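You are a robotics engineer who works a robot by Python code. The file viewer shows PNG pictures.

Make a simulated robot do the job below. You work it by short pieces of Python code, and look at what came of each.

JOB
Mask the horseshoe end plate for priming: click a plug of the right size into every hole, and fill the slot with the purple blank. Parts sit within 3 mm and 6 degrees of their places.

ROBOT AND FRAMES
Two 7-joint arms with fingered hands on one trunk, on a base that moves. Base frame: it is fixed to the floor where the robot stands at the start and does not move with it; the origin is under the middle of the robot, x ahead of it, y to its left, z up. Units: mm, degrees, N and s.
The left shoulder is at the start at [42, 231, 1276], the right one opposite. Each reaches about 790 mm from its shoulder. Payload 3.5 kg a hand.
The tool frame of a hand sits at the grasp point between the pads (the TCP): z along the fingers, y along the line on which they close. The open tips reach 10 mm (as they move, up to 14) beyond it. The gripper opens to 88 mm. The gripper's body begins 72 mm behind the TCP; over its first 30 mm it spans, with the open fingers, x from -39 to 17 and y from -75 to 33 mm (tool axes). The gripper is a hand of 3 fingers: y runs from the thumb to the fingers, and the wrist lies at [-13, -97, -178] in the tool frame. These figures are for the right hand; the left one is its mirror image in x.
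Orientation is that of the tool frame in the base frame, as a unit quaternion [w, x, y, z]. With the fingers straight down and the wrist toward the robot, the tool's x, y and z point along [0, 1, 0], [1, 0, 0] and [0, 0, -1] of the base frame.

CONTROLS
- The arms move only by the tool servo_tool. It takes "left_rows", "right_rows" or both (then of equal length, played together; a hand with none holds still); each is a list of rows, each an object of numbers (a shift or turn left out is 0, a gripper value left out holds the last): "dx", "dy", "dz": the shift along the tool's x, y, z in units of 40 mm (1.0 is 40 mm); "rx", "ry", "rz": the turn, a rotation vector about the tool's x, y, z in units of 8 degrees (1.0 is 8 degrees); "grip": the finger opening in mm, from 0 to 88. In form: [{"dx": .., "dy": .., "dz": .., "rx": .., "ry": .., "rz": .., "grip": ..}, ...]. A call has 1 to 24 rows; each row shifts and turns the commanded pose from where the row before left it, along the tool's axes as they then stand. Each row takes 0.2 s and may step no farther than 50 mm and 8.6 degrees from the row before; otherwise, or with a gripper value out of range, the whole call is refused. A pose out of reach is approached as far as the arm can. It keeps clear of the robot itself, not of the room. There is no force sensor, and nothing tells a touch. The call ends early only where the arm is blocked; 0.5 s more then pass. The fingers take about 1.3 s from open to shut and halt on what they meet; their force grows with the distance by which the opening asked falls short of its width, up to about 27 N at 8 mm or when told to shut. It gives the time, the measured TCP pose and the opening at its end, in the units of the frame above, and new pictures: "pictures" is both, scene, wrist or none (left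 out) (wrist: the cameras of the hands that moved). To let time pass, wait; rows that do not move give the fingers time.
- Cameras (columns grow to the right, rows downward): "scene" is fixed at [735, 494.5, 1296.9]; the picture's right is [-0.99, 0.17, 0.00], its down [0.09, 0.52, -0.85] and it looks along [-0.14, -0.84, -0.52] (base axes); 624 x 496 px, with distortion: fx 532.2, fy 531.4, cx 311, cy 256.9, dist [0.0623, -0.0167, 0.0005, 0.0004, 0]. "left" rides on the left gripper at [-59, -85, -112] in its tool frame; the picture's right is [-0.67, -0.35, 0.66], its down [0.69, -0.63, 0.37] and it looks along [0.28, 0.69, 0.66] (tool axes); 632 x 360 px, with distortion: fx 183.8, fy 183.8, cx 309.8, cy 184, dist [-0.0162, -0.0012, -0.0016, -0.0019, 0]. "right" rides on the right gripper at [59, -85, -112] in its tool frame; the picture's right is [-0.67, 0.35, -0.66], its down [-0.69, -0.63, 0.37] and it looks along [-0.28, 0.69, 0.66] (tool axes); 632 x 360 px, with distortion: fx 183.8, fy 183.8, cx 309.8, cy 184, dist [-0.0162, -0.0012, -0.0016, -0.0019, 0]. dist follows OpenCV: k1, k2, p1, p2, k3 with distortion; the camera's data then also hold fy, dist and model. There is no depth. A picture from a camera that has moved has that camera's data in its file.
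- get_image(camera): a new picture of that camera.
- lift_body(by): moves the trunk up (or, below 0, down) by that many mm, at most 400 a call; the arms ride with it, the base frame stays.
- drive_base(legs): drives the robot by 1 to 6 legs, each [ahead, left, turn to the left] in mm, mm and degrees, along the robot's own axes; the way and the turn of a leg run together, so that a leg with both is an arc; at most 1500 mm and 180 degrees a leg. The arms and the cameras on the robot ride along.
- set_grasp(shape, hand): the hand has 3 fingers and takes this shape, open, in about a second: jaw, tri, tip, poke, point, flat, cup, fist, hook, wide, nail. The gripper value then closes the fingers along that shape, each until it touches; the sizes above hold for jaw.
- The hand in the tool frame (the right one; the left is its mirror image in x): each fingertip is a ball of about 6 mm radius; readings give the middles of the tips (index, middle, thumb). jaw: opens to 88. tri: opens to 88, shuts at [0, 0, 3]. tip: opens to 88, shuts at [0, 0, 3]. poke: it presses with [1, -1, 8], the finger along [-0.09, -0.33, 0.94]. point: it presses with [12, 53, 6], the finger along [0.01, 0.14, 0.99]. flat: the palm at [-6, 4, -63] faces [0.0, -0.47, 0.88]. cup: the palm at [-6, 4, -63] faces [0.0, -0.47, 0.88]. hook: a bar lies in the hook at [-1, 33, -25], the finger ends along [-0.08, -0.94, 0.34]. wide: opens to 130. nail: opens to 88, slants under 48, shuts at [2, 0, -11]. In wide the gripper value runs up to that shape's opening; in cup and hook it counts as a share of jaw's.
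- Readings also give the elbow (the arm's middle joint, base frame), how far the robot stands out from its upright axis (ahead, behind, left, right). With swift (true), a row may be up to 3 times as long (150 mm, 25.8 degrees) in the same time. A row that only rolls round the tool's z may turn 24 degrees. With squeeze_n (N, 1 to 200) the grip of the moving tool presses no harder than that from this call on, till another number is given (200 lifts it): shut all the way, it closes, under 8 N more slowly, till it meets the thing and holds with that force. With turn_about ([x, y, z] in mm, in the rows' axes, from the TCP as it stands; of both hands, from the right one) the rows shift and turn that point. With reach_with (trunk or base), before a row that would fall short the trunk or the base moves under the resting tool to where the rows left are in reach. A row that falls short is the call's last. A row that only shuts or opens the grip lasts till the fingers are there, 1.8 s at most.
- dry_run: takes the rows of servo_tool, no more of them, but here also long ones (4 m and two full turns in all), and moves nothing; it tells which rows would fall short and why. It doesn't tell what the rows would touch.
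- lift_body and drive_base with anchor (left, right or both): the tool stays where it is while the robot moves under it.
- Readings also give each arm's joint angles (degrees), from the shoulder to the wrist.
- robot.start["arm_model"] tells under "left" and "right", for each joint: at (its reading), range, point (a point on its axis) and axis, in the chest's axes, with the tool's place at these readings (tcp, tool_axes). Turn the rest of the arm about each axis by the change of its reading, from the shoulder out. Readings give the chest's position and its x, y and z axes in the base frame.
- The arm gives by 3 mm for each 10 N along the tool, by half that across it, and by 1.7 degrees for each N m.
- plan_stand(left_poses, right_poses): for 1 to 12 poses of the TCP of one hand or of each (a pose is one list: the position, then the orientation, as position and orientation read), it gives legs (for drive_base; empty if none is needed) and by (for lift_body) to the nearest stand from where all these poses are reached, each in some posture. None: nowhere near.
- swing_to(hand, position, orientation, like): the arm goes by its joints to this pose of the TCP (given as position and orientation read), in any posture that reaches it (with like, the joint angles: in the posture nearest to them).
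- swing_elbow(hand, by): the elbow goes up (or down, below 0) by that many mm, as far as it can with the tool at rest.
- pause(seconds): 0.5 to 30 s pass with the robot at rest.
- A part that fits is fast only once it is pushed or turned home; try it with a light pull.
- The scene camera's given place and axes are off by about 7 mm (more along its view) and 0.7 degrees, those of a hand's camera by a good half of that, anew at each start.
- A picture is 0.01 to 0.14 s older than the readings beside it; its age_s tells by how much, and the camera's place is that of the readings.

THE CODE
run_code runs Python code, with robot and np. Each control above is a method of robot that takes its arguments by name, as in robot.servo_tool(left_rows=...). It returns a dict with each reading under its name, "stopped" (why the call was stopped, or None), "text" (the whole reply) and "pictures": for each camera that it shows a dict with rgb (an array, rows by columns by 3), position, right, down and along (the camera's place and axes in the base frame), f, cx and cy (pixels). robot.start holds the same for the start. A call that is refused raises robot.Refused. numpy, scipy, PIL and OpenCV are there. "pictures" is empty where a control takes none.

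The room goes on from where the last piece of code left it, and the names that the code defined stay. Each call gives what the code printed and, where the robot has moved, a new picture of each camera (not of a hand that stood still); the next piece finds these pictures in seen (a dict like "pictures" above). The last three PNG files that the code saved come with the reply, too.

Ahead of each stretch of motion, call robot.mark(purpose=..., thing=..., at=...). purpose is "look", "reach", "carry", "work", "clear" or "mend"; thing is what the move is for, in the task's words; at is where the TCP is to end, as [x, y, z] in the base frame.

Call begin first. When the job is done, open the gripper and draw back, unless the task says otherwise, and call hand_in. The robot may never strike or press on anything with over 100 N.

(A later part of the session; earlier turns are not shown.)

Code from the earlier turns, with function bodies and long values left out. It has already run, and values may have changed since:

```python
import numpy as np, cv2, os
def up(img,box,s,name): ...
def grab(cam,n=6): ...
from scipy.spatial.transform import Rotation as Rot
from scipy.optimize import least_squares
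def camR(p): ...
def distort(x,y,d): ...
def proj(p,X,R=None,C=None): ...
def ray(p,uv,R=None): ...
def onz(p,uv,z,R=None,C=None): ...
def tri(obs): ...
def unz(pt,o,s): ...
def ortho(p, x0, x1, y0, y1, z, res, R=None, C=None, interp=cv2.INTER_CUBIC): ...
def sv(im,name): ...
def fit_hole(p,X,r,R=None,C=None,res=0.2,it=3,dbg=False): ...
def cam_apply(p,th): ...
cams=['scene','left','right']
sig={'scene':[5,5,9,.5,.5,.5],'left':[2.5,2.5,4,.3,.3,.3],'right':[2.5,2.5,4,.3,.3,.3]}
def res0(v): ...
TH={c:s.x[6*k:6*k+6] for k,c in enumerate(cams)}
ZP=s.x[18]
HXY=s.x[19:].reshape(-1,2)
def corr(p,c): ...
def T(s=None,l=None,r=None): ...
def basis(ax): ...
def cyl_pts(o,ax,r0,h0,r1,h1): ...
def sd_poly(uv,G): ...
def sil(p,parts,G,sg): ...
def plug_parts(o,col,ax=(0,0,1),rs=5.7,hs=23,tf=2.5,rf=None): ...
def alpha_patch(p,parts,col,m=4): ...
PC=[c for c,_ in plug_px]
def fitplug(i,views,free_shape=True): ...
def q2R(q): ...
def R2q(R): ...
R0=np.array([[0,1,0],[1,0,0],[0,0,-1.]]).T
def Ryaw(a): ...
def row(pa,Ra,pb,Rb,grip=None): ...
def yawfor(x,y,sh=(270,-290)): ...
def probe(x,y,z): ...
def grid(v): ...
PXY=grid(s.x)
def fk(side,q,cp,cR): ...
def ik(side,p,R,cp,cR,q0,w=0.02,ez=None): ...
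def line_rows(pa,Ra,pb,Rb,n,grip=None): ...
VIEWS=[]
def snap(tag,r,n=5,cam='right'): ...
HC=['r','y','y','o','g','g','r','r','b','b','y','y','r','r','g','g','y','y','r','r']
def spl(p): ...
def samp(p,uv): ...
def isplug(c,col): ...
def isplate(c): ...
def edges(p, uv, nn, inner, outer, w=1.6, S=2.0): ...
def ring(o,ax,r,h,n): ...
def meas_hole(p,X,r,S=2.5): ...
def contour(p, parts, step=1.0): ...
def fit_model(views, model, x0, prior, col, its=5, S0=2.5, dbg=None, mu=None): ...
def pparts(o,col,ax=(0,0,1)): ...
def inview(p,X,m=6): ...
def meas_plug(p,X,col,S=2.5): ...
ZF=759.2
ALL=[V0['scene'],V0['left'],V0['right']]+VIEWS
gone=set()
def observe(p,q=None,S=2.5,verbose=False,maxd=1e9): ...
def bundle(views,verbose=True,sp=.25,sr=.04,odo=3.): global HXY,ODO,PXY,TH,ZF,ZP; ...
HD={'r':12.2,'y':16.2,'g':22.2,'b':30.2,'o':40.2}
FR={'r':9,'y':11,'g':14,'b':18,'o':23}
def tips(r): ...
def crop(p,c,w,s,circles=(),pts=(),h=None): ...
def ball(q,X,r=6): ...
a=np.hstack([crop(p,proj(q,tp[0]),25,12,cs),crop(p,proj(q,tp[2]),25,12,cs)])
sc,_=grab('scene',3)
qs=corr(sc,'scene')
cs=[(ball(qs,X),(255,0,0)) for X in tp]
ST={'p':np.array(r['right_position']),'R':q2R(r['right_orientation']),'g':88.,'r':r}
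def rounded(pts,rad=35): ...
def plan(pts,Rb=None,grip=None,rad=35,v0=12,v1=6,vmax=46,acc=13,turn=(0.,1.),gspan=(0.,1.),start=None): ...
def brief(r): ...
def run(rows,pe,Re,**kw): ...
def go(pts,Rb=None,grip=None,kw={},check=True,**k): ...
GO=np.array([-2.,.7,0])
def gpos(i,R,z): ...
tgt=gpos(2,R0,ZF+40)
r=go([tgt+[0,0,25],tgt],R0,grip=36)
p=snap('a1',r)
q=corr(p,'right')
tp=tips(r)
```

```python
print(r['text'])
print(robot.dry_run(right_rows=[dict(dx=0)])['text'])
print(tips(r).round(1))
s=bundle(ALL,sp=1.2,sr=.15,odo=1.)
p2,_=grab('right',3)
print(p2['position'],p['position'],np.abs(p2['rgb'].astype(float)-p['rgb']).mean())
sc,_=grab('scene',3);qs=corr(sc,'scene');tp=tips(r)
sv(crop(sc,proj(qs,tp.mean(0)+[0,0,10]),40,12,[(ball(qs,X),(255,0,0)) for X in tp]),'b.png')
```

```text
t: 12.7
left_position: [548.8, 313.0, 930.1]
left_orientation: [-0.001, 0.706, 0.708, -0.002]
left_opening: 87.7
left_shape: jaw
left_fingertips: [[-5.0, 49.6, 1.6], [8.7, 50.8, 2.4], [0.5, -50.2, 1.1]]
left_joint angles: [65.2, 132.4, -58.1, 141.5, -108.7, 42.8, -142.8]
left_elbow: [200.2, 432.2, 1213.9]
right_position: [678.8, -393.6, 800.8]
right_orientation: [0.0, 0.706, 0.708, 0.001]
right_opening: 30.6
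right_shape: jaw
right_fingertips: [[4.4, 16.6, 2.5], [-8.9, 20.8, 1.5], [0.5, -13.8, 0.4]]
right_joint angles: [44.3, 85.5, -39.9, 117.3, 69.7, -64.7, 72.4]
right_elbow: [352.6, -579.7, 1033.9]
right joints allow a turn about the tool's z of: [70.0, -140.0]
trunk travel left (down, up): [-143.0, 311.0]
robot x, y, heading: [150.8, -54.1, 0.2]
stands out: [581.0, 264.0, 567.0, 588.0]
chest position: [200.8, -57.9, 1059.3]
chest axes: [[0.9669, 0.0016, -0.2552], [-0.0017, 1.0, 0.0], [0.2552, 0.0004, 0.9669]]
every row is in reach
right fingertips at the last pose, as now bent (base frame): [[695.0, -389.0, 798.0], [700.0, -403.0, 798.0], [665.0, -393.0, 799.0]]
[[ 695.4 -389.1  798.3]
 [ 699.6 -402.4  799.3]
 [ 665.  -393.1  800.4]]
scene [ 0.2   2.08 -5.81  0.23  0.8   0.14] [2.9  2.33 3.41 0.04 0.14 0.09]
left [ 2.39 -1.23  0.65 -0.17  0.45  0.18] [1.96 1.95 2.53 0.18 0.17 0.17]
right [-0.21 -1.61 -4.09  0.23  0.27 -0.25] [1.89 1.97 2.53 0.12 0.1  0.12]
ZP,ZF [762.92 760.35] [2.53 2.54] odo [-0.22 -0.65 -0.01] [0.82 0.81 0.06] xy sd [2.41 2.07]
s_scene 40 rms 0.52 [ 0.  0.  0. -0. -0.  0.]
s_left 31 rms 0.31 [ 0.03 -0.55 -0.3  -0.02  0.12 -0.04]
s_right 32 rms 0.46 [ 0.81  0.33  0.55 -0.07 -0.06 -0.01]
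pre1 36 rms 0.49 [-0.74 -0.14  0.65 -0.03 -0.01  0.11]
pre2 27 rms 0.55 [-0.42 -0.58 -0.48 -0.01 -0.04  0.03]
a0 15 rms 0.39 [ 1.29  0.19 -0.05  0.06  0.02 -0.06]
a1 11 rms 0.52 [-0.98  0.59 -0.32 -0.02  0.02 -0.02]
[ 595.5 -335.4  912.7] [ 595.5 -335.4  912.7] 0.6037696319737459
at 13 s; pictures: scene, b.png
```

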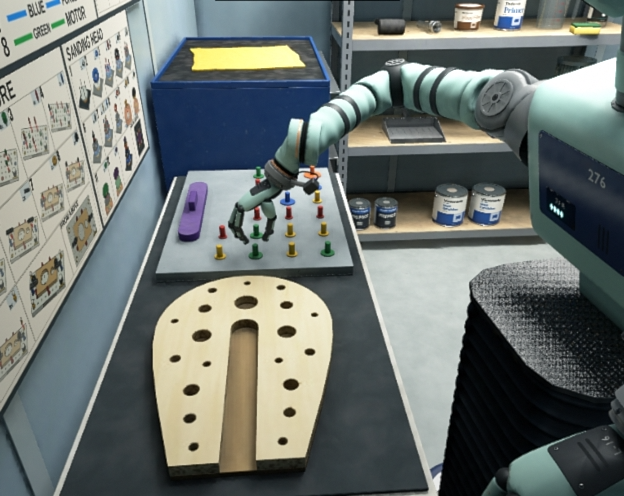

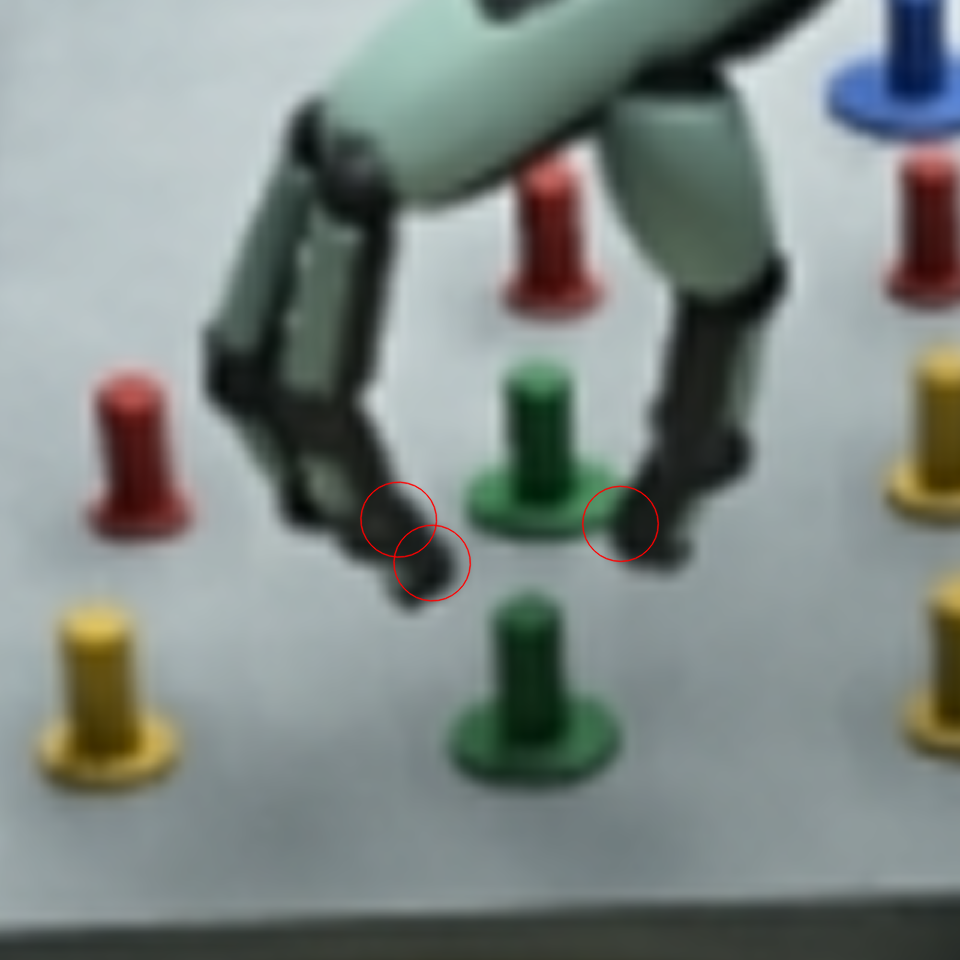

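```python
RM=Rot.from_matrix([v['Rt'].T@camR(v) for v in VIEWS]).mean().as_matrix()
CM=np.mean([(camR(v)@RM.T).T@(v['position']-v['tcp']) for v in VIEWS],0);print(CM,RM.T.round(3))
def setpose(q,R,C):
    q=dict(q);q['position']=C;q['right'],q['down'],q['along']=R.T;return q
def resect(p,sp=1.,sr=.15,again=True):
    q0=corr(p,'right');R0_,C0=camR(q0),q0['position'];q=q0
    for it in range(2 if again else 1):
        ob=observe(p,q,S=3.5 if it==0 else 2,maxd=420)
        if not ob:break
        X=np.array([np.r_[HXY[k[1]],ZP] if k[0]=='h' else np.r_[PXY[k[1]],ZF] for k in ob]);uv=np.array([m['uv'] for m in ob.values()])
        sg=np.array([(.1 if k[0]=='h' else (.35 if PC[k[1]]=='y' else .2)) for k in ob])
        def f(e):
            z=((proj(p,X,Rot.from_rotvec(np.radians(e[3:])).as_matrix()@R0_,C0+e[:3])-uv)/sg[:,None]).ravel()
            return np.r_[np.sign(z)*np.sqrt(8*(np.sqrt(1+z*z/4)-1)),e[:3]/sp,e[3:]/sr]
        s=least_squares(f,np.zeros(6));e=s.x
        q=setpose(q0,Rot.from_rotvec(np.radians(e[3:])).as_matrix()@R0_,C0+e[:3])
    spl(p);q['spl']=p['spl']
    dR=Rot.from_rotvec(np.radians(TH['right'][3:])).as_matrix();Rn=camR(q)@dR.T;Cn=q['position']-Rn@TH['right'][:3]
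    q['Rt']=Rn@RM.T;q['tcp']=Cn-q['Rt']@CM
    q['nob']=len(p['ob'])
    print(' resect n',len(p['ob']),'true-read',(q['tcp']-p['tcp']).round(1),'true-cmd',(q['tcp']-ST['p']).round(1),np.degrees(Rot.from_matrix(q['Rt']@ST['R'].T).as_rotvec()).round(2),'rms',np.sqrt(np.mean(s.fun**2)).round(2) if p['ob'] else None)
    return q
q=resect(p)
m=meas_plug(q,np.r_[PXY[2],ZF],'g');print(m['X'],PXY[2])
want=np.r_[m['X'][:2],ZF+14.5]-R0@GO
tgt=ST['p']+want-q['tcp'];print(tgt)
r=go([tgt],v0=10,v1=6)
p=snap('a2',r);q=resect(p);print(q['tcp']-want,r['right_fingertips'])
sv(crop(p,proj(q,p['tcp']),45,10,[(ball(q,X),(255,0,0)) for X in q['tcp']+np.array(r['right_fingertips'])@q['Rt'].T]),'a.png')
```

```text
[  59.09791272  -84.30601929 -111.9521526 ] [[-0.671  0.348 -0.655]
 [-0.685 -0.63   0.366]
 [-0.285  0.694  0.661]]
 resect n 11 true-read [ 0.1  0.1 -0.5] true-cmd [0.4 1.5 0.2] [0.09 0.02 0.15] rms 0.54
[ 680.39038533 -396.68575935  760.34500477] [ 680.2754221 -396.6322948]
[ 679.26031084 -396.19491748  774.63454238]
t 13.7 pos [679.6, -395.9, 775.7] err [0.3 0.3 1.1] [ 0.08 -0.08  0.16] open 33.7 q [42, 83, -41, 115, 65, -62, 72] elb z 1017.2 
 resect n 10 true-read [-0.2 -0.1 -0.6] true-cmd [0.2 0.2 0.4] [0.12 0.05 0.17] rms 0.66
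[-0.24800229 -1.27593159  0.21291952] [[4.8, 23.9, 3.4], [-9.1, 22.7, 3.0], [-0.3, -24.0, 2.5]]
at 14 s; pictures: scene, right, a.png
```

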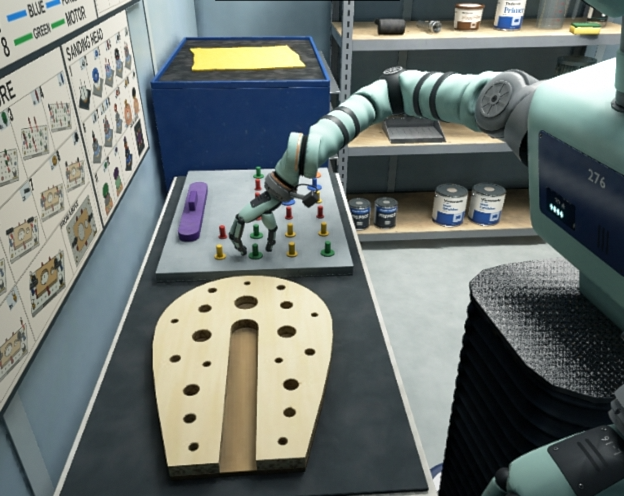

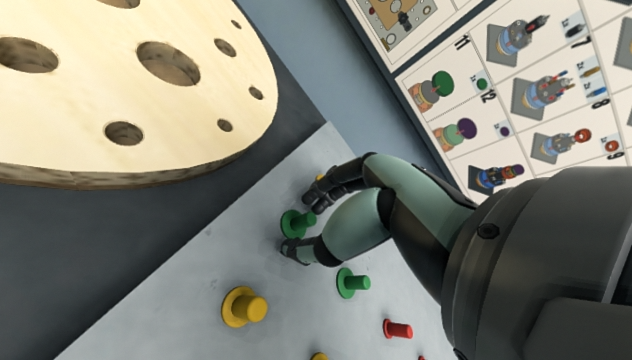

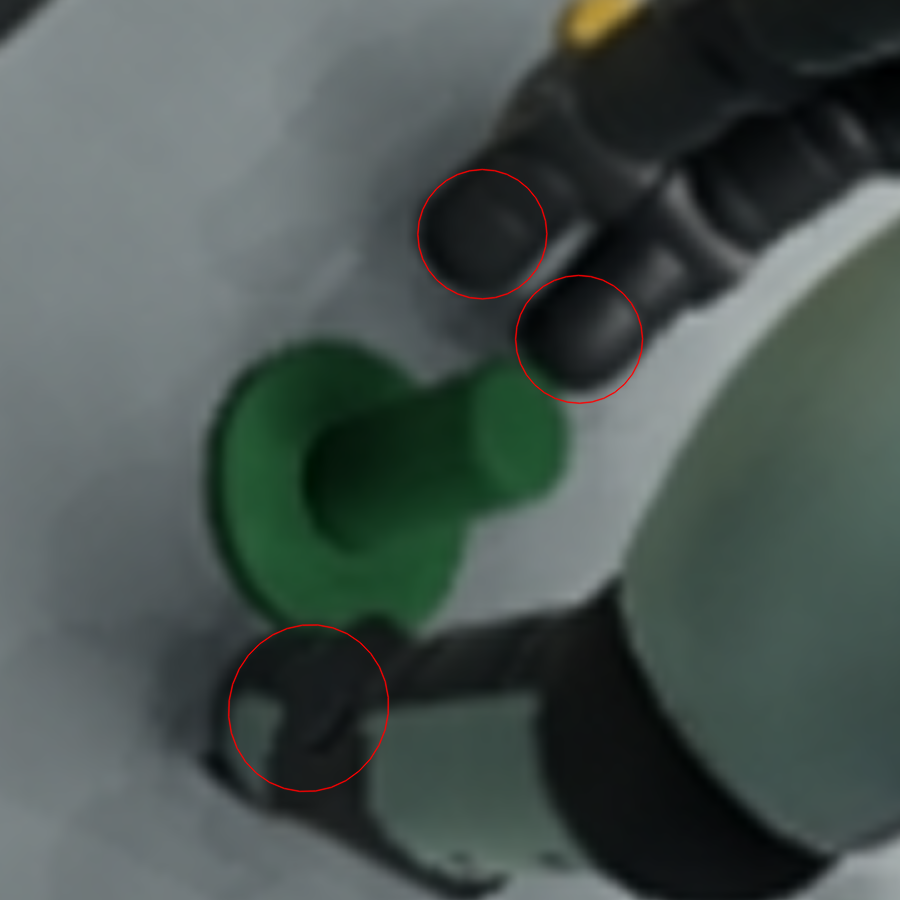

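```python
ALL.append(p)
f=fit_model([q],lambda x:plug_parts(np.r_[x[:2],ZF],'g',(0,0,1),x[2],x[3],x[4],x[5]),np.r_[PXY[2],6,22,2.5,14],[3,3,1,2,1,1],'g');print(f['x'].round(2),f['bias'],np.sqrt(np.diag(f['cov'])).round(2),f['rms'])
r=run([dict(grip=0.)],ST['p'],ST['R'])
print(r['right_fingertips'])
p=snap('a3',r);gone.add(2);q=resect(p)
def axv(a,b): return np.array([np.tan(np.radians(a)),np.tan(np.radians(b)),1])
f=fit_model([q],lambda x:pparts(np.r_[x[:2],ZF],'g',axv(x[2],x[3])),np.r_[PXY[2],0,0],[3,3,5,5],'g');print(f['x'].round(2),PXY[2],f['bias'],np.sqrt(np.diag(f['cov'])).round(2),f['rms'],f['frac'])
uv,nn,off,ok=f['dbg'][0]
sv(crop(p,proj(q,p['tcp']),45,10,[(ball(q,X),(255,0,0)) for X in q['tcp']+np.array(r['right_fingertips'])@q['Rt'].T],[((uv+nn*off[:,None])[ok],(255,255,0))]),'a.png')
sc,_=grab('scene',3);qs=corr(sc,'scene');sv(crop(sc,proj(qs,q['tcp']),30,14),'b.png')
```

```text
[ 680.23 -396.49    5.94   22.72    2.01   13.94] [-0.00567358] [0.18 0.11 0.14 0.27 0.45 0.17] 0.10935947226601475
t 15.4 pos [679.6, -395.6, 775.7] err [0.3 0.6 1.1] [ 0.08 -0.08  0.16] open 4.7 q [42, 83, -41, 116, 65, -62, 72] elb z 1017.2 
[[4.7, 9.0, 2.8], [-10.3, 7.8, 2.9], [-0.3, -7.0, 1.9]]
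 resect n 10 true-read [-0.1 -0.  -0.7] true-cmd [0.3 0.5 0.3] [ 0.05 -0.03  0.14] rms 0.6
[ 680.85 -397.19    4.93   -1.27] [ 680.2754221 -396.6322948] [0.09810024] [0.2  0.18 1.2  1.37] 0.12037696535597275 [np.float64(0.5643564356435643)]
at 15 s; pictures: scene, right, a.png, b.png
```

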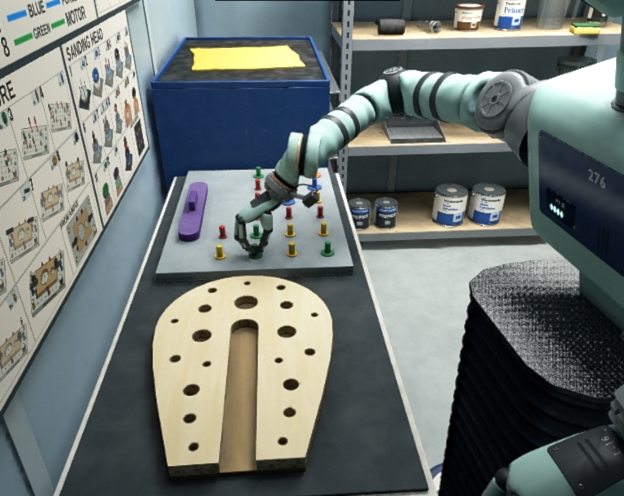

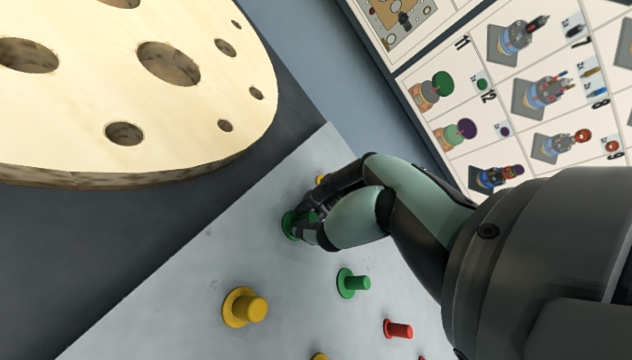

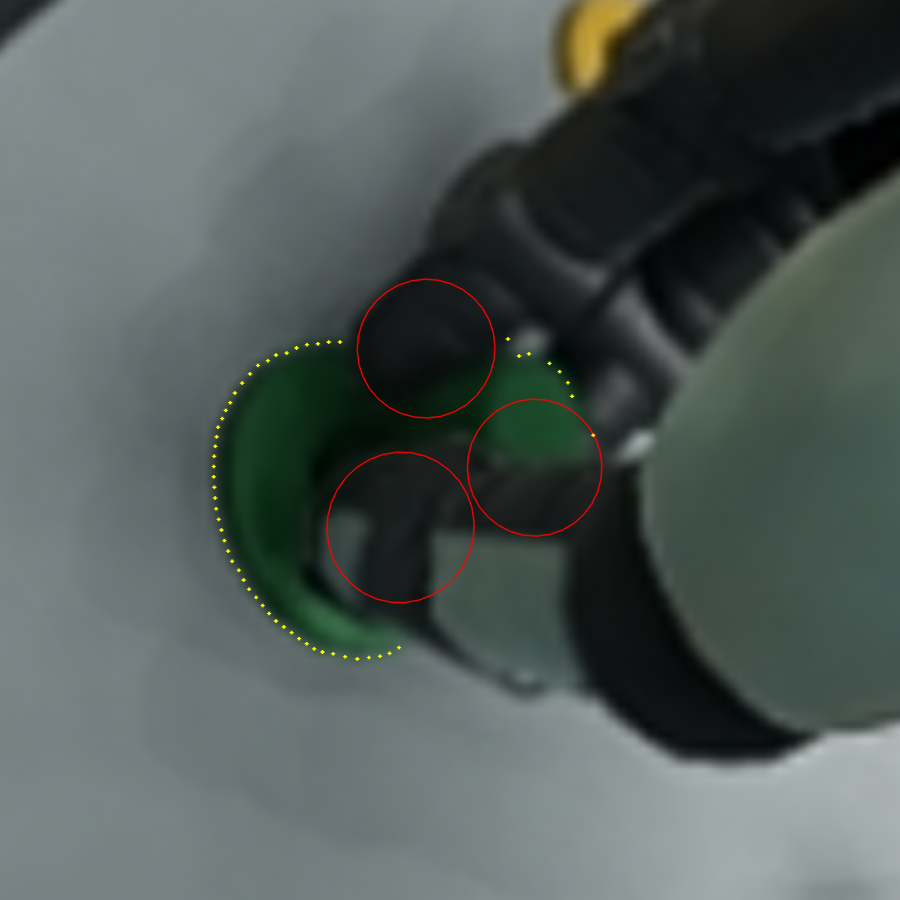

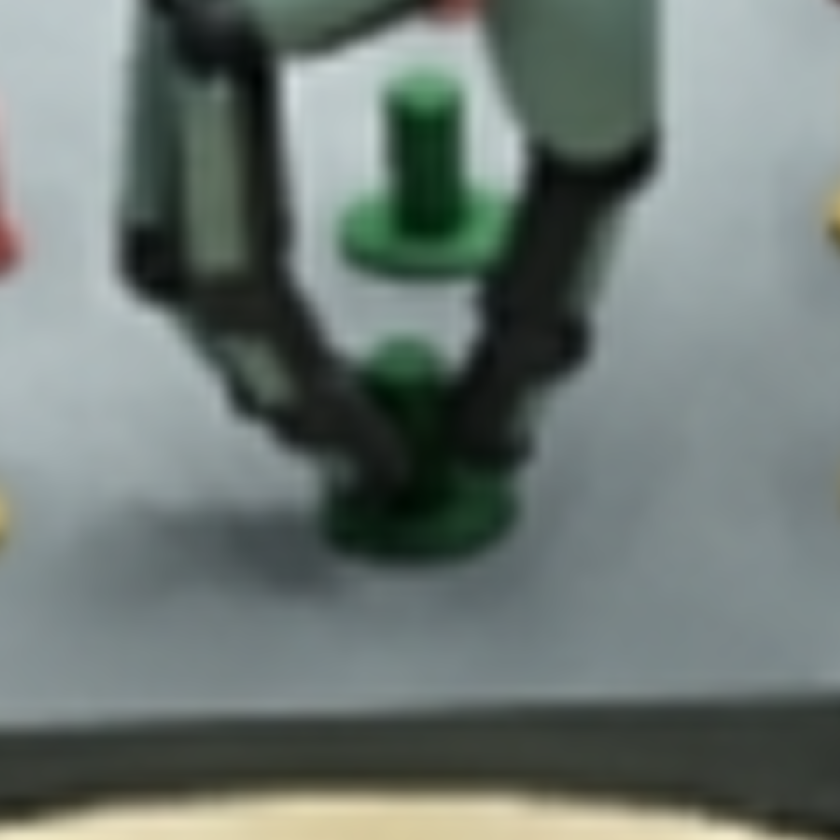

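```python
HELD=dict(i=2,col='g',o=q['Rt'].T@(np.r_[f['x'][:2],ZF]-q['tcp']));print(HELD)
h=15;Rb=R0
hv=np.r_[HXY[h],ZP+2.5+28]-Rb@HELD['o']
robot.mark(purpose='carry',thing='green plug',at=(hv-[0,0,28]).tolist())
a=ST['p'].copy()
r=go([np.r_[a[:2],838],np.r_[hv[:2],838],hv],Rb,rad=[32,25],v0=8)
print(r['right_fingertips'])
p=snap('b0',r);q=resect(p);ALL.append(p)
sv(crop(p,proj(q,q['tcp']+[0,0,-20]),45,10),'a.png')
sc,_=grab('scene',3);qs=corr(sc,'scene');sv(crop(sc,proj(qs,q['tcp']+[0,0,-20]),35,12),'b.png')
```

```text
{'i': 2, 'col': 'g', 'o': array([-1.56189165,  1.29938607, 14.61196512])}
t 19.3 pos [663.7, -34.8, 809.1] err [1.  0.1 1.1] [ 0.08 -0.08  0.16] open 0.0 q [80, 28, -65, 107, 74, -119, 126] elb z 957.3 
[[5.0, 2.1, 1.6], [-7.6, 0.3, 2.4], [0.6, 6.3, -1.6]]
 resect n 13 true-read [-0.3 -0.6 -1.2] true-cmd [ 0.8 -0.4 -0.1] [-0.05 -0.05  0.17] rms 0.6
at 20 s; pictures: scene, right, a.png, b.png
```

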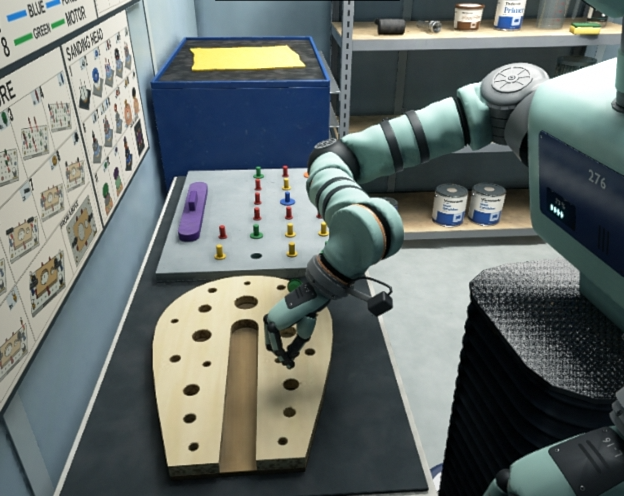

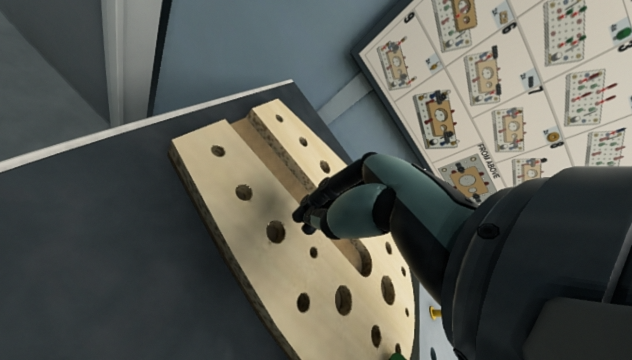

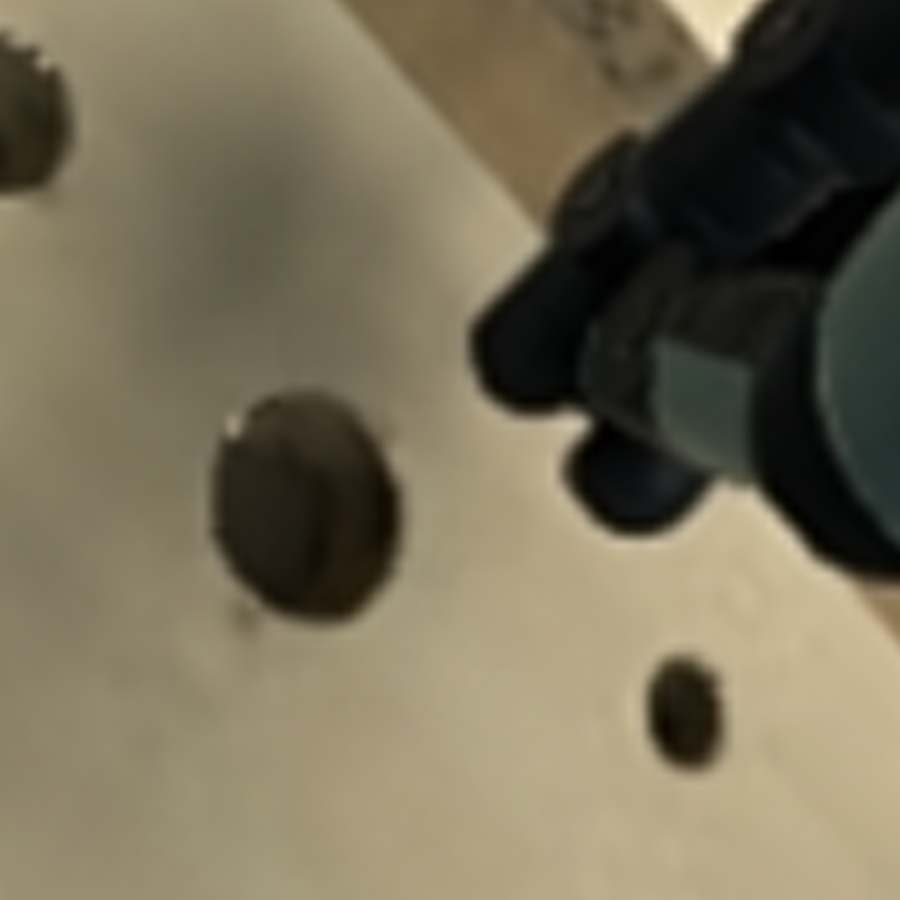

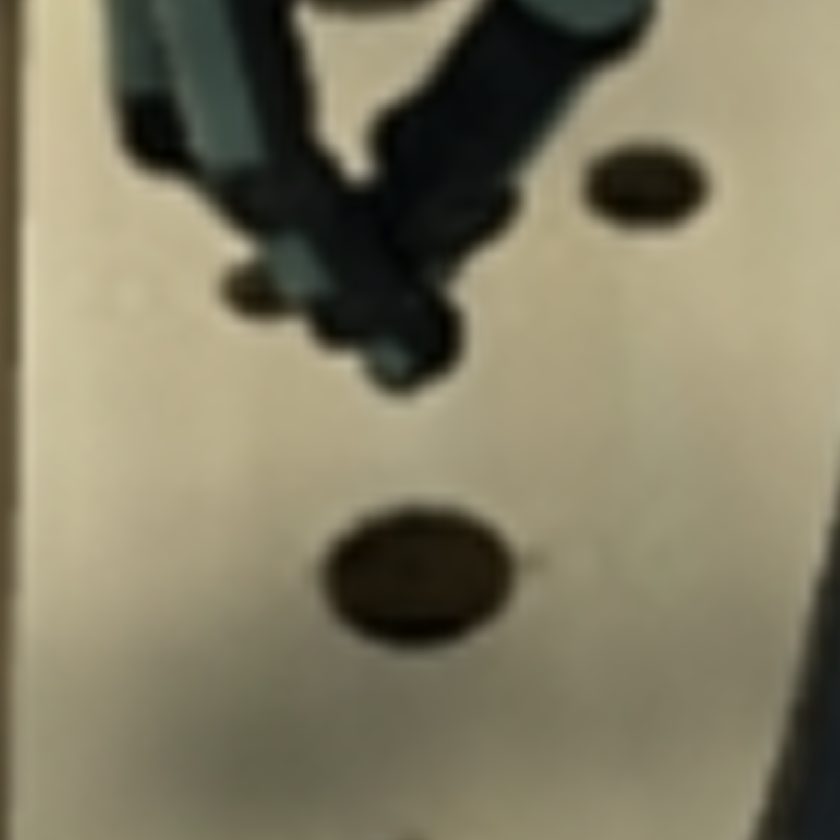

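```python
sc,_=grab('scene',8);qs=corr(sc,'scene')
sv(crop(sc,(293,285),25,18),'a.png')
p8,_=grab('right',8)
sv(crop(p8,(398,345),22,18),'b.png')
sv(crop(sc,(256,255),20,18),'c.png')
```

```text
at 24 s; pictures: a.png, b.png, c.png
```

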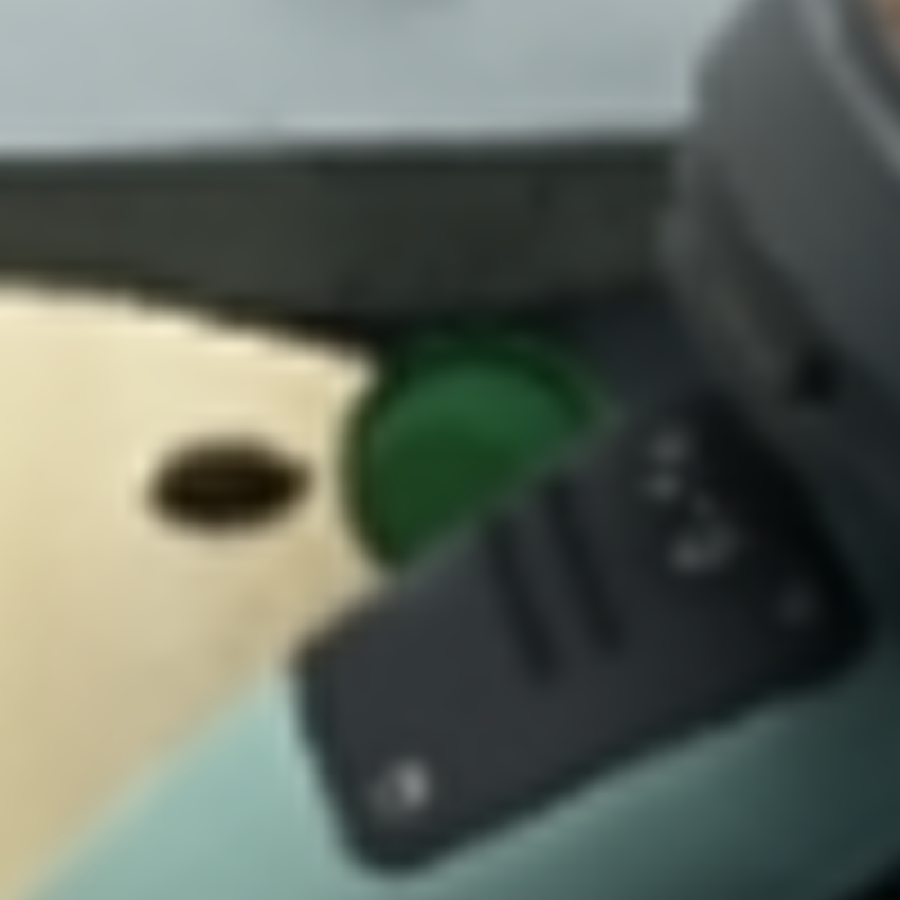

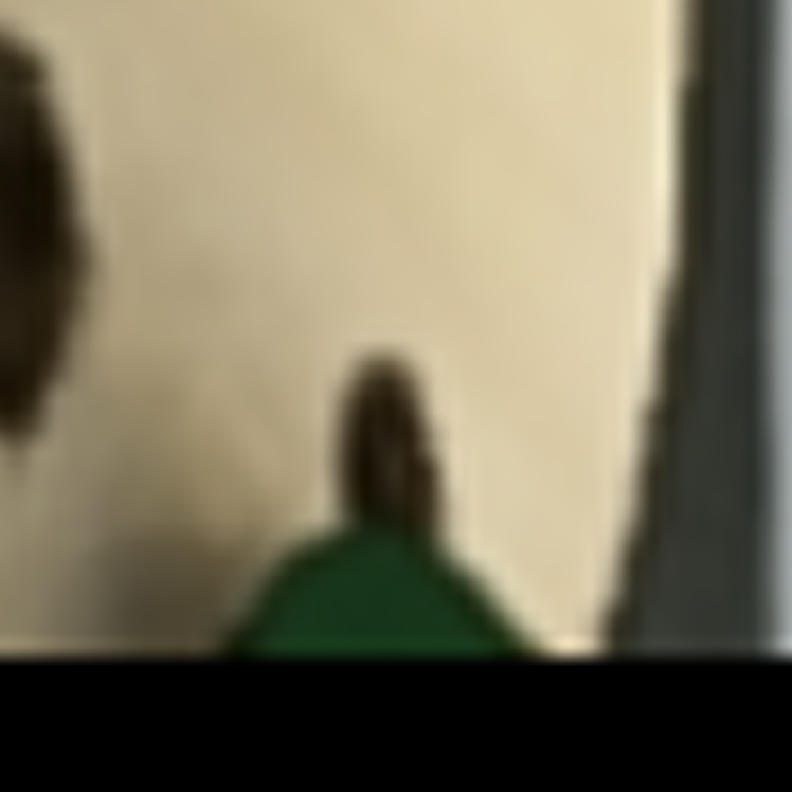

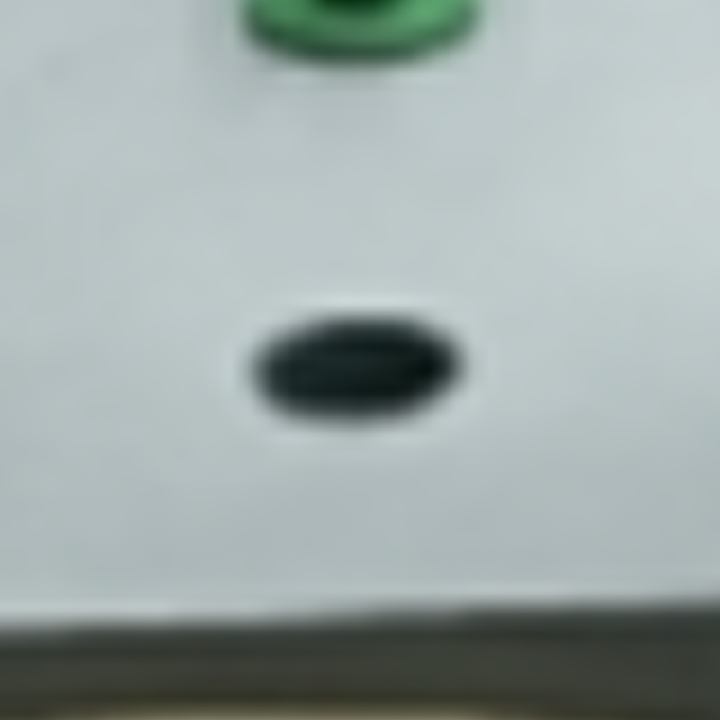

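```python
X=onz(qs,np.array([294.5,286.5]),ZP+13);print(X)
robot.mark(purpose='mend',thing='dropped green plug',at=[X[0],X[1]-20,835])
r=go([ST['p']+[0,-30,26],[X[0],X[1]-20,835]],R0,grip=40)
print(r['right_fingertips'])
p=snap('c0',r,8);q=resect(p);ALL.append(p)
sc,_=grab('scene',8);qs=corr(sc,'scene')
sv(crop(sc,(293,285),25,18),'a.png')
sv(crop(p,proj(q,X),35,13),'b.png')
```

```text
[ 624.81503327 -252.31345489  775.92463843]
t 27.2 pos [624.9, -272.6, 834.4] err [ 0.1 -0.3 -0.6] [ 0.08 -0.08  0.16] open 39.7 q [59, 76, -48, 136, 74, -96, 104] elb z 1016.3 
[[4.8, 26.0, 2.9], [-9.1, 25.9, 3.3], [-0.4, -27.5, 2.6]]
 resect n 20 true-read [ 0.1 -0.4  0. ] true-cmd [ 0.2 -0.7 -0.6] [0.01 0.04 0.15] rms 0.74
at 27 s; pictures: scene, right, a.png, b.png
```

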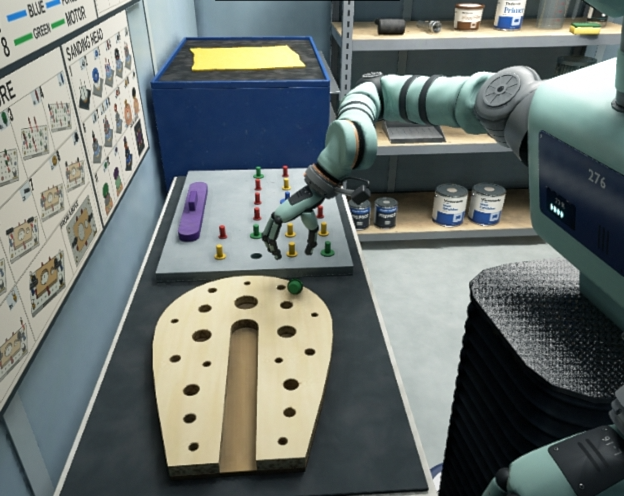

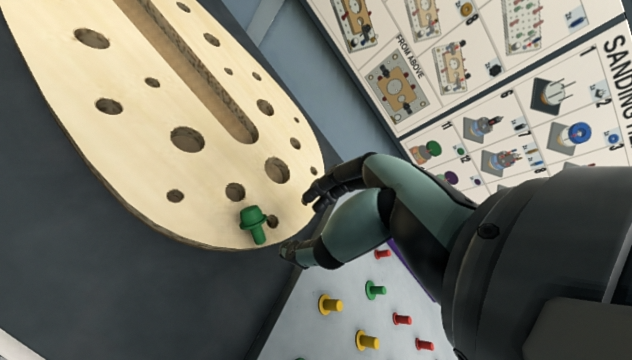

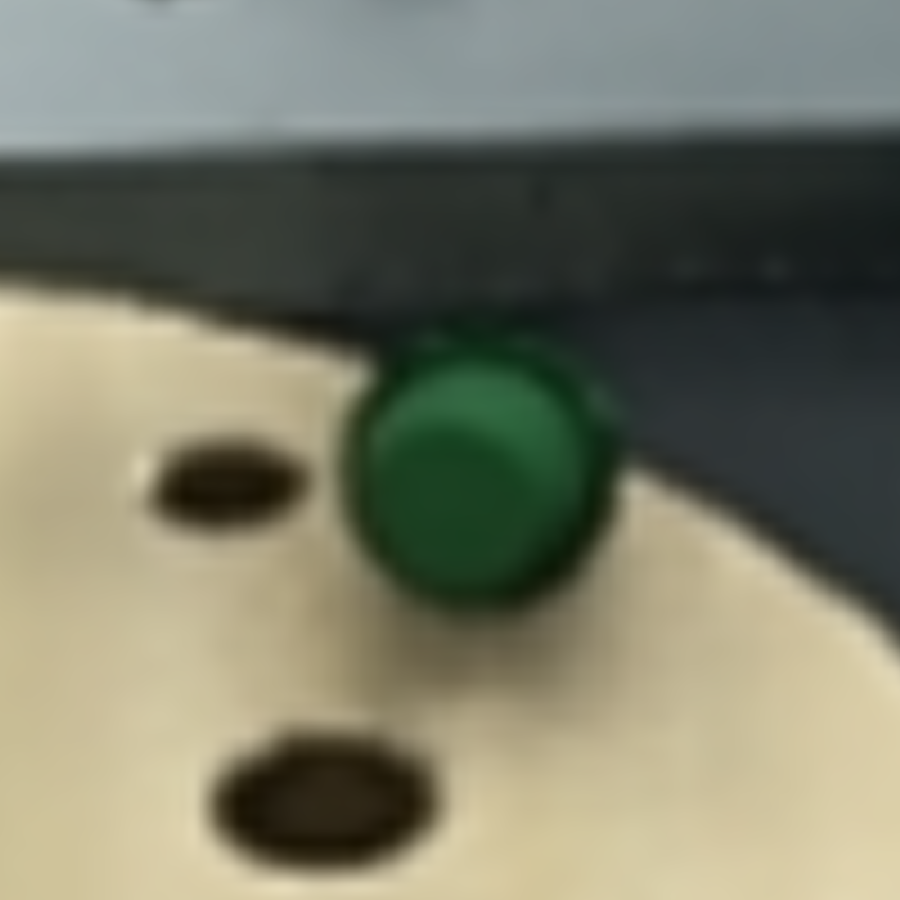

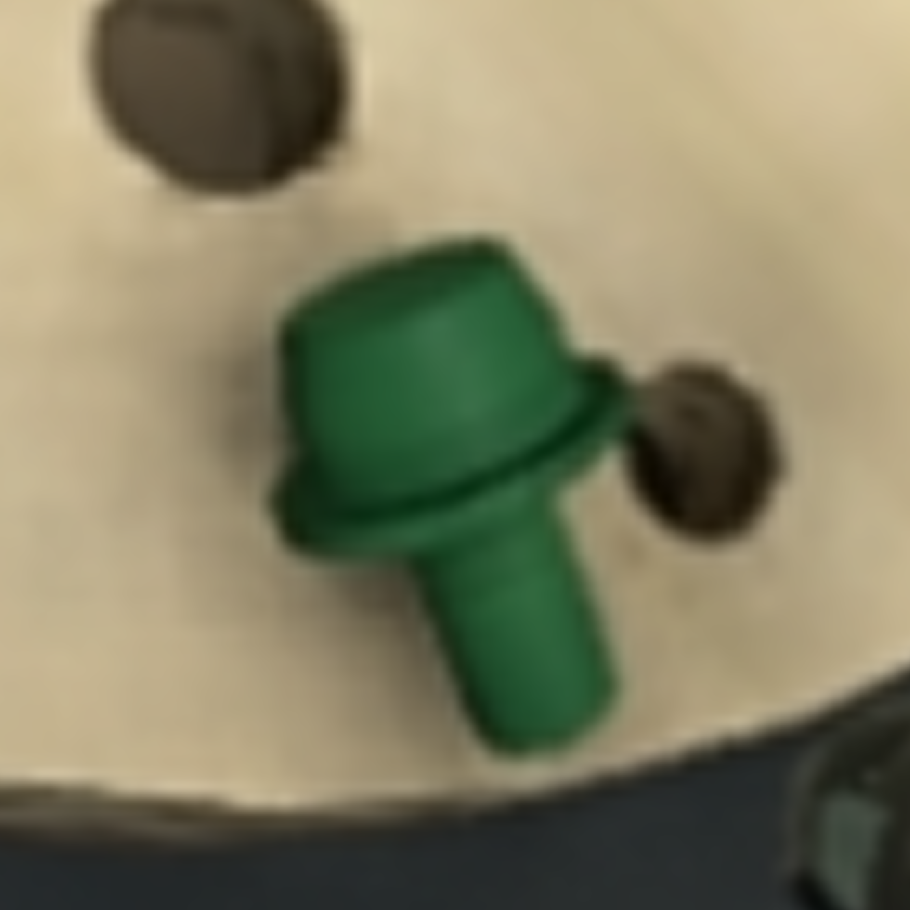

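```python
def basis(ax):
    ax=np.asarray(ax,float);ax=ax/np.linalg.norm(ax);ref=[0,1,0] if abs(ax[1])<.6 else [1,0,0];u=np.cross(ref,ax);u/=np.linalg.norm(u);return u,np.cross(ax,u),ax
def axae(a,e): a,e=np.radians([a,e]);return np.array([np.cos(e)*np.cos(a),np.cos(e)*np.sin(a),np.sin(e)])
def fullplug(o,ax,col,L=14,rb=None,rt=None,hs=22.5,tf=2.2):
    rh=FR[col]-3;rb=rh-2.2 if rb is None else rb;rt=rh-.3 if rt is None else rt;o=np.asarray(o,float)
    return [cyl_pts(o,ax,FR[col],-tf,FR[col],0),cyl_pts(o,ax,6,0,6,hs),cyl_pts(o,ax,rb,-tf-L,rt,-tf)]
spl(sc);qs=corr(sc,'scene')
mod=lambda x:fullplug(x[:3],axae(x[3],x[4]),'g',x[5],x[6],x[7],x[8])
x0=np.r_[X[0],X[1]-2,ZP+13.5,-95,20,14,8.8,10.7,22.5]
f=fit_model([q,qs],mod,x0,[6,6,1,15,10,3,1,1,1],'g',its=8,S0=5)
print(f['x'].round(2),np.sqrt(np.diag(f['cov'])).round(2),f['bias'],f['frac'],f['rms'],ZP)
def show(q,f,k,c,w,s):
    uv,nn,off,ok=f['dbg'][k];return crop(q,proj(q,c),w,s,[],[(uv,(255,0,0)),((uv+nn*off[:,None])[ok],(255,255,0))])
sv(np.hstack([show(q,f,0,X,30,11),show(qs,f,1,X,15,22)]),'a.png')
LY=f['x'].copy()
```

```text
[ 624.44 -252.86  776.08 -109.72  -21.12   12.85    8.97   12.24   22.87] [0.18 0.19 0.35 0.67 1.01 0.28 0.18 0.26 0.36] [-0.03676728 -0.10779719] [np.float64(0.9911504424778761), np.float64(0.7567567567567568)] 0.14240213246110034 762.9246384328067
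at 27 s; pictures: a.png
```

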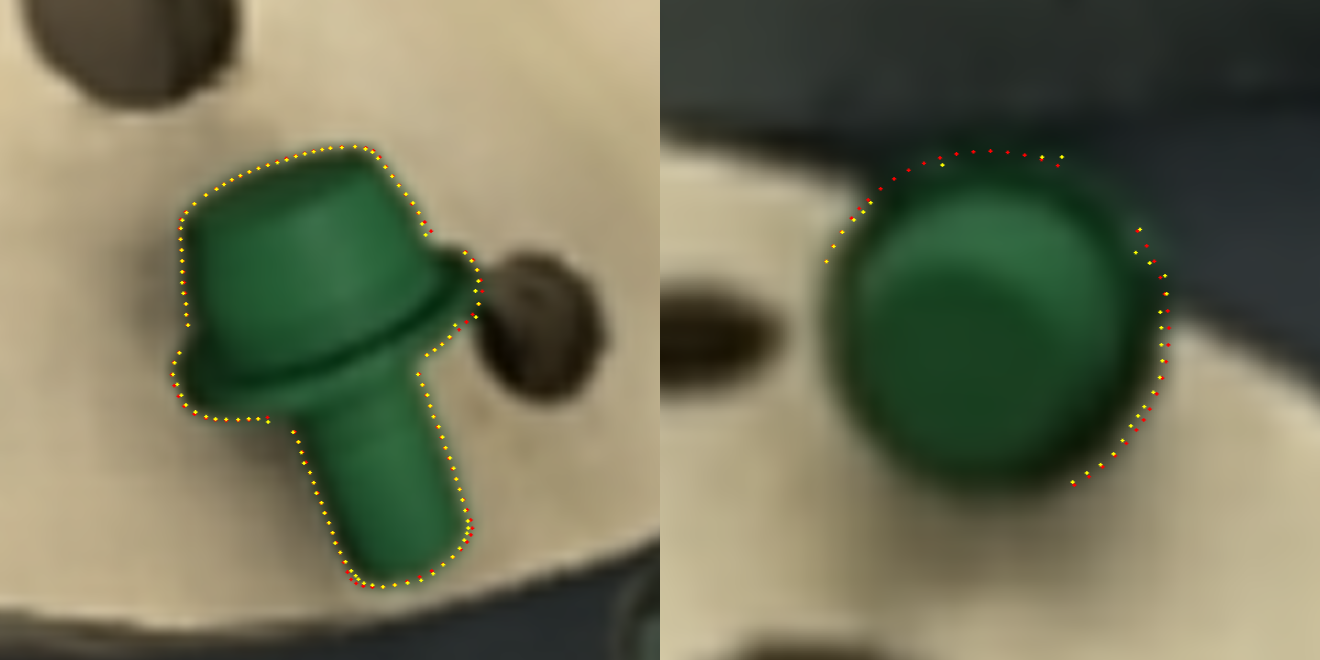

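```python
def Rroll(yaw,th): # th>0: camera side (+x of tool) up
    return Ryaw(yaw)@Rot.from_euler('y',th,degrees=True).as_matrix()
axL=axae(LY[3],LY[4]);Rg=Rroll(LY[3]+90,16);print(Rg.round(2),'axis in tool',(Rg.T@axL).round(2))
def lygrasp(LY,Rg):
    axL=axae(LY[3],LY[4]);return LY[:3]+11.6*axL-Rg@np.array([-.3,0,2.7])
G=lygrasp(LY,Rg);print(G)
for t in [[4.8,12,3],[-9.1,12,3],[-.3,-12,2.3]]:
    w=G+Rg@t;d=w-LY[:3];print('tip height',round(w[2]-ZP,1),'s',round(d@axL,1),'off',round(d@np.cross(axL,Rg[:,1]),1))
pre=G-Rg[:,2]*28
rows1,pe,Re=plan([pre],Rg);st=dict(p=pe,R=Re)
rows2,pe,Re=plan([G],start=st,vmax=30,v0=30,v1=30);st=dict(p=pe,R=Re)
for yaw,th in [(-20,-40),(0,-40),(15,-40),(15,-48),(30,-45)]:
    rows3,pe,Re=plan([G+[0,0,25],[640,-238,795]],Rroll(yaw,th),start=st,vmax=30)
    rows4=line_rows(G,Rg,[640,-238,785],Rroll(yaw,th),10)
    print(yaw,th,robot.dry_run(right_rows=rows1+rows2+rows4)['text'][:300])
```

```text
[[ 0.32  0.94  0.09]
 [ 0.9  -0.34  0.26]
 [ 0.28  0.   -0.96]] axis in tool [-1.    0.    0.09]
[ 620.6345924  -263.47803975  774.57838626]
tip height 10.1 s 6.5 off -0.8
tip height 6.3 s 20.4 off 0.5
tip height 9.4 s 11.6 off 0.4
-20 -40 every row is in reach
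right fingertips at the last pose, as now bent (base frame): [[666.0, -244.0, 780.0], [662.0, -254.0, 789.0], [615.0, -229.0, 784.0]]
0 -40 every row is in reach
right fingertips at the last pose, as now bent (base frame): [[667.0, -235.0, 780.0], [667.0, -246.0, 789.0], [614.0, -239.0, 784.0]]
15 -40 every row is in reach
right fingertips at the last pose, as now bent (base frame): [[666.0, -229.0, 780.0], [668.0, -239.0, 789.0], [615.0, -245.0, 784.0]]
15 -48 every row is in reach
right fingertips at the last pose, as now bent (base frame): [[666.0, -229.0, 780.0], [668.0, -238.0, 790.0], [615.0, -246.0, 784.0]]
30 -45 every row is in reach
right fingertips at the last pose, as now bent (base frame): [[663.0, -223.0, 780.0], [668.0, -231.0, 789.0], [618.0, -252.0, 784.0]]
at 27 s; pictures: scene
```

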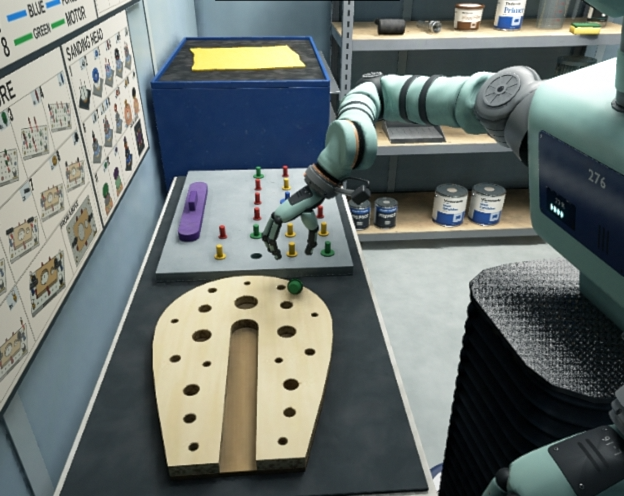

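```python
robot.mark(purpose='mend',thing='dropped green plug',at=G.tolist())
r=go([G-Rg[:,2]*18],Rg,v0=8,vmax=14,turn=(0,.85))
p=snap('c1',r,5);q=resect(p);ALL.append(p)
SH=dict(L=12.85,rb=9,rt=12.2,hs=22.8)
modL=lambda x:fullplug(x[:3],axae(x[3],x[4]),'g',**SH)
f=fit_model([q],modL,LY[:5],[3,3,.3,5,.7],'g',its=6,S0=3)
print(f['x'].round(2),LY[:5].round(2),f['frac'],f['rms'])
im=show(q,f,0,f['x'][:3],45,10);sv(im,'a.png')
s=bundle(ALL,sp=.7,sr=.1,odo=1.)
```

```text
t 28.8 pos [619.3, -267.1, 790.8] err [ 0.3  1.  -1.1] [0.21 0.24 0.19] open 39.7 q [47, 73, -47, 137, 58, -92, 128] elb z 975.7 
 resect n 17 true-read [-1.1  0.6  0.6] true-cmd [-0.7  1.7 -0.4] [0.28 0.33 0.1 ] rms 0.94
[ 624.42 -252.81  776.11 -109.72  -21.19] [ 624.44 -252.86  776.08 -109.72  -21.12] [np.float64(0.983739837398374)] 0.1381103925753636
scene [-1.05  1.17 -6.61  0.22  0.83  0.11] [2.14 1.9  1.93 0.03 0.08 0.06]
left [ 2.89 -2.13  0.1  -0.16  0.49  0.21] [1.63 1.65 2.37 0.15 0.13 0.13]
right [ 0.78 -1.03 -3.94  0.23  0.32 -0.23] [1.33 1.3  2.38 0.07 0.05 0.07]
ZP,ZF [762.99 760.63] [2.05 2.06] odo [-0.32 -1.04  0.02] [0.56 0.6  0.05] xy sd [1.91 1.34]
s_scene 40 rms 0.56 [-0. -0. -0. -0.  0. -0.]
s_left 31 rms 0.33 [ 0.03 -0.27 -0.09 -0.01  0.06 -0.02]
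s_right 32 rms 0.51 [ 0.72  0.29  0.37 -0.04 -0.06  0.01]
pre1 36 rms 0.49 [-0.69 -0.1   0.68 -0.   -0.01  0.11]
pre2 27 rms 0.57 [-0.21 -0.43 -0.6   0.   -0.03  0.03]
a0 15 rms 0.45 [ 1.55  0.2  -0.02  0.05  0.   -0.05]
a1 11 rms 0.66 [-0.55  0.52 -0.32 -0.02  0.05  0.01]
a2 10 rms 0.44 [-0.89  0.43 -0.44  0.09  0.05 -0.01]
b0 13 rms 0.5 [ 0.25  0.06  0.33 -0.09 -0.05  0.02]
c0 20 rms 0.55 [ 0.   -0.65  0.47 -0.05 -0.01 -0.03]
c1 17 rms 0.73 [-0.23 -0.09 -0.38  0.03  0.03 -0.07]
at 29 s; pictures: scene, right, a.png
```

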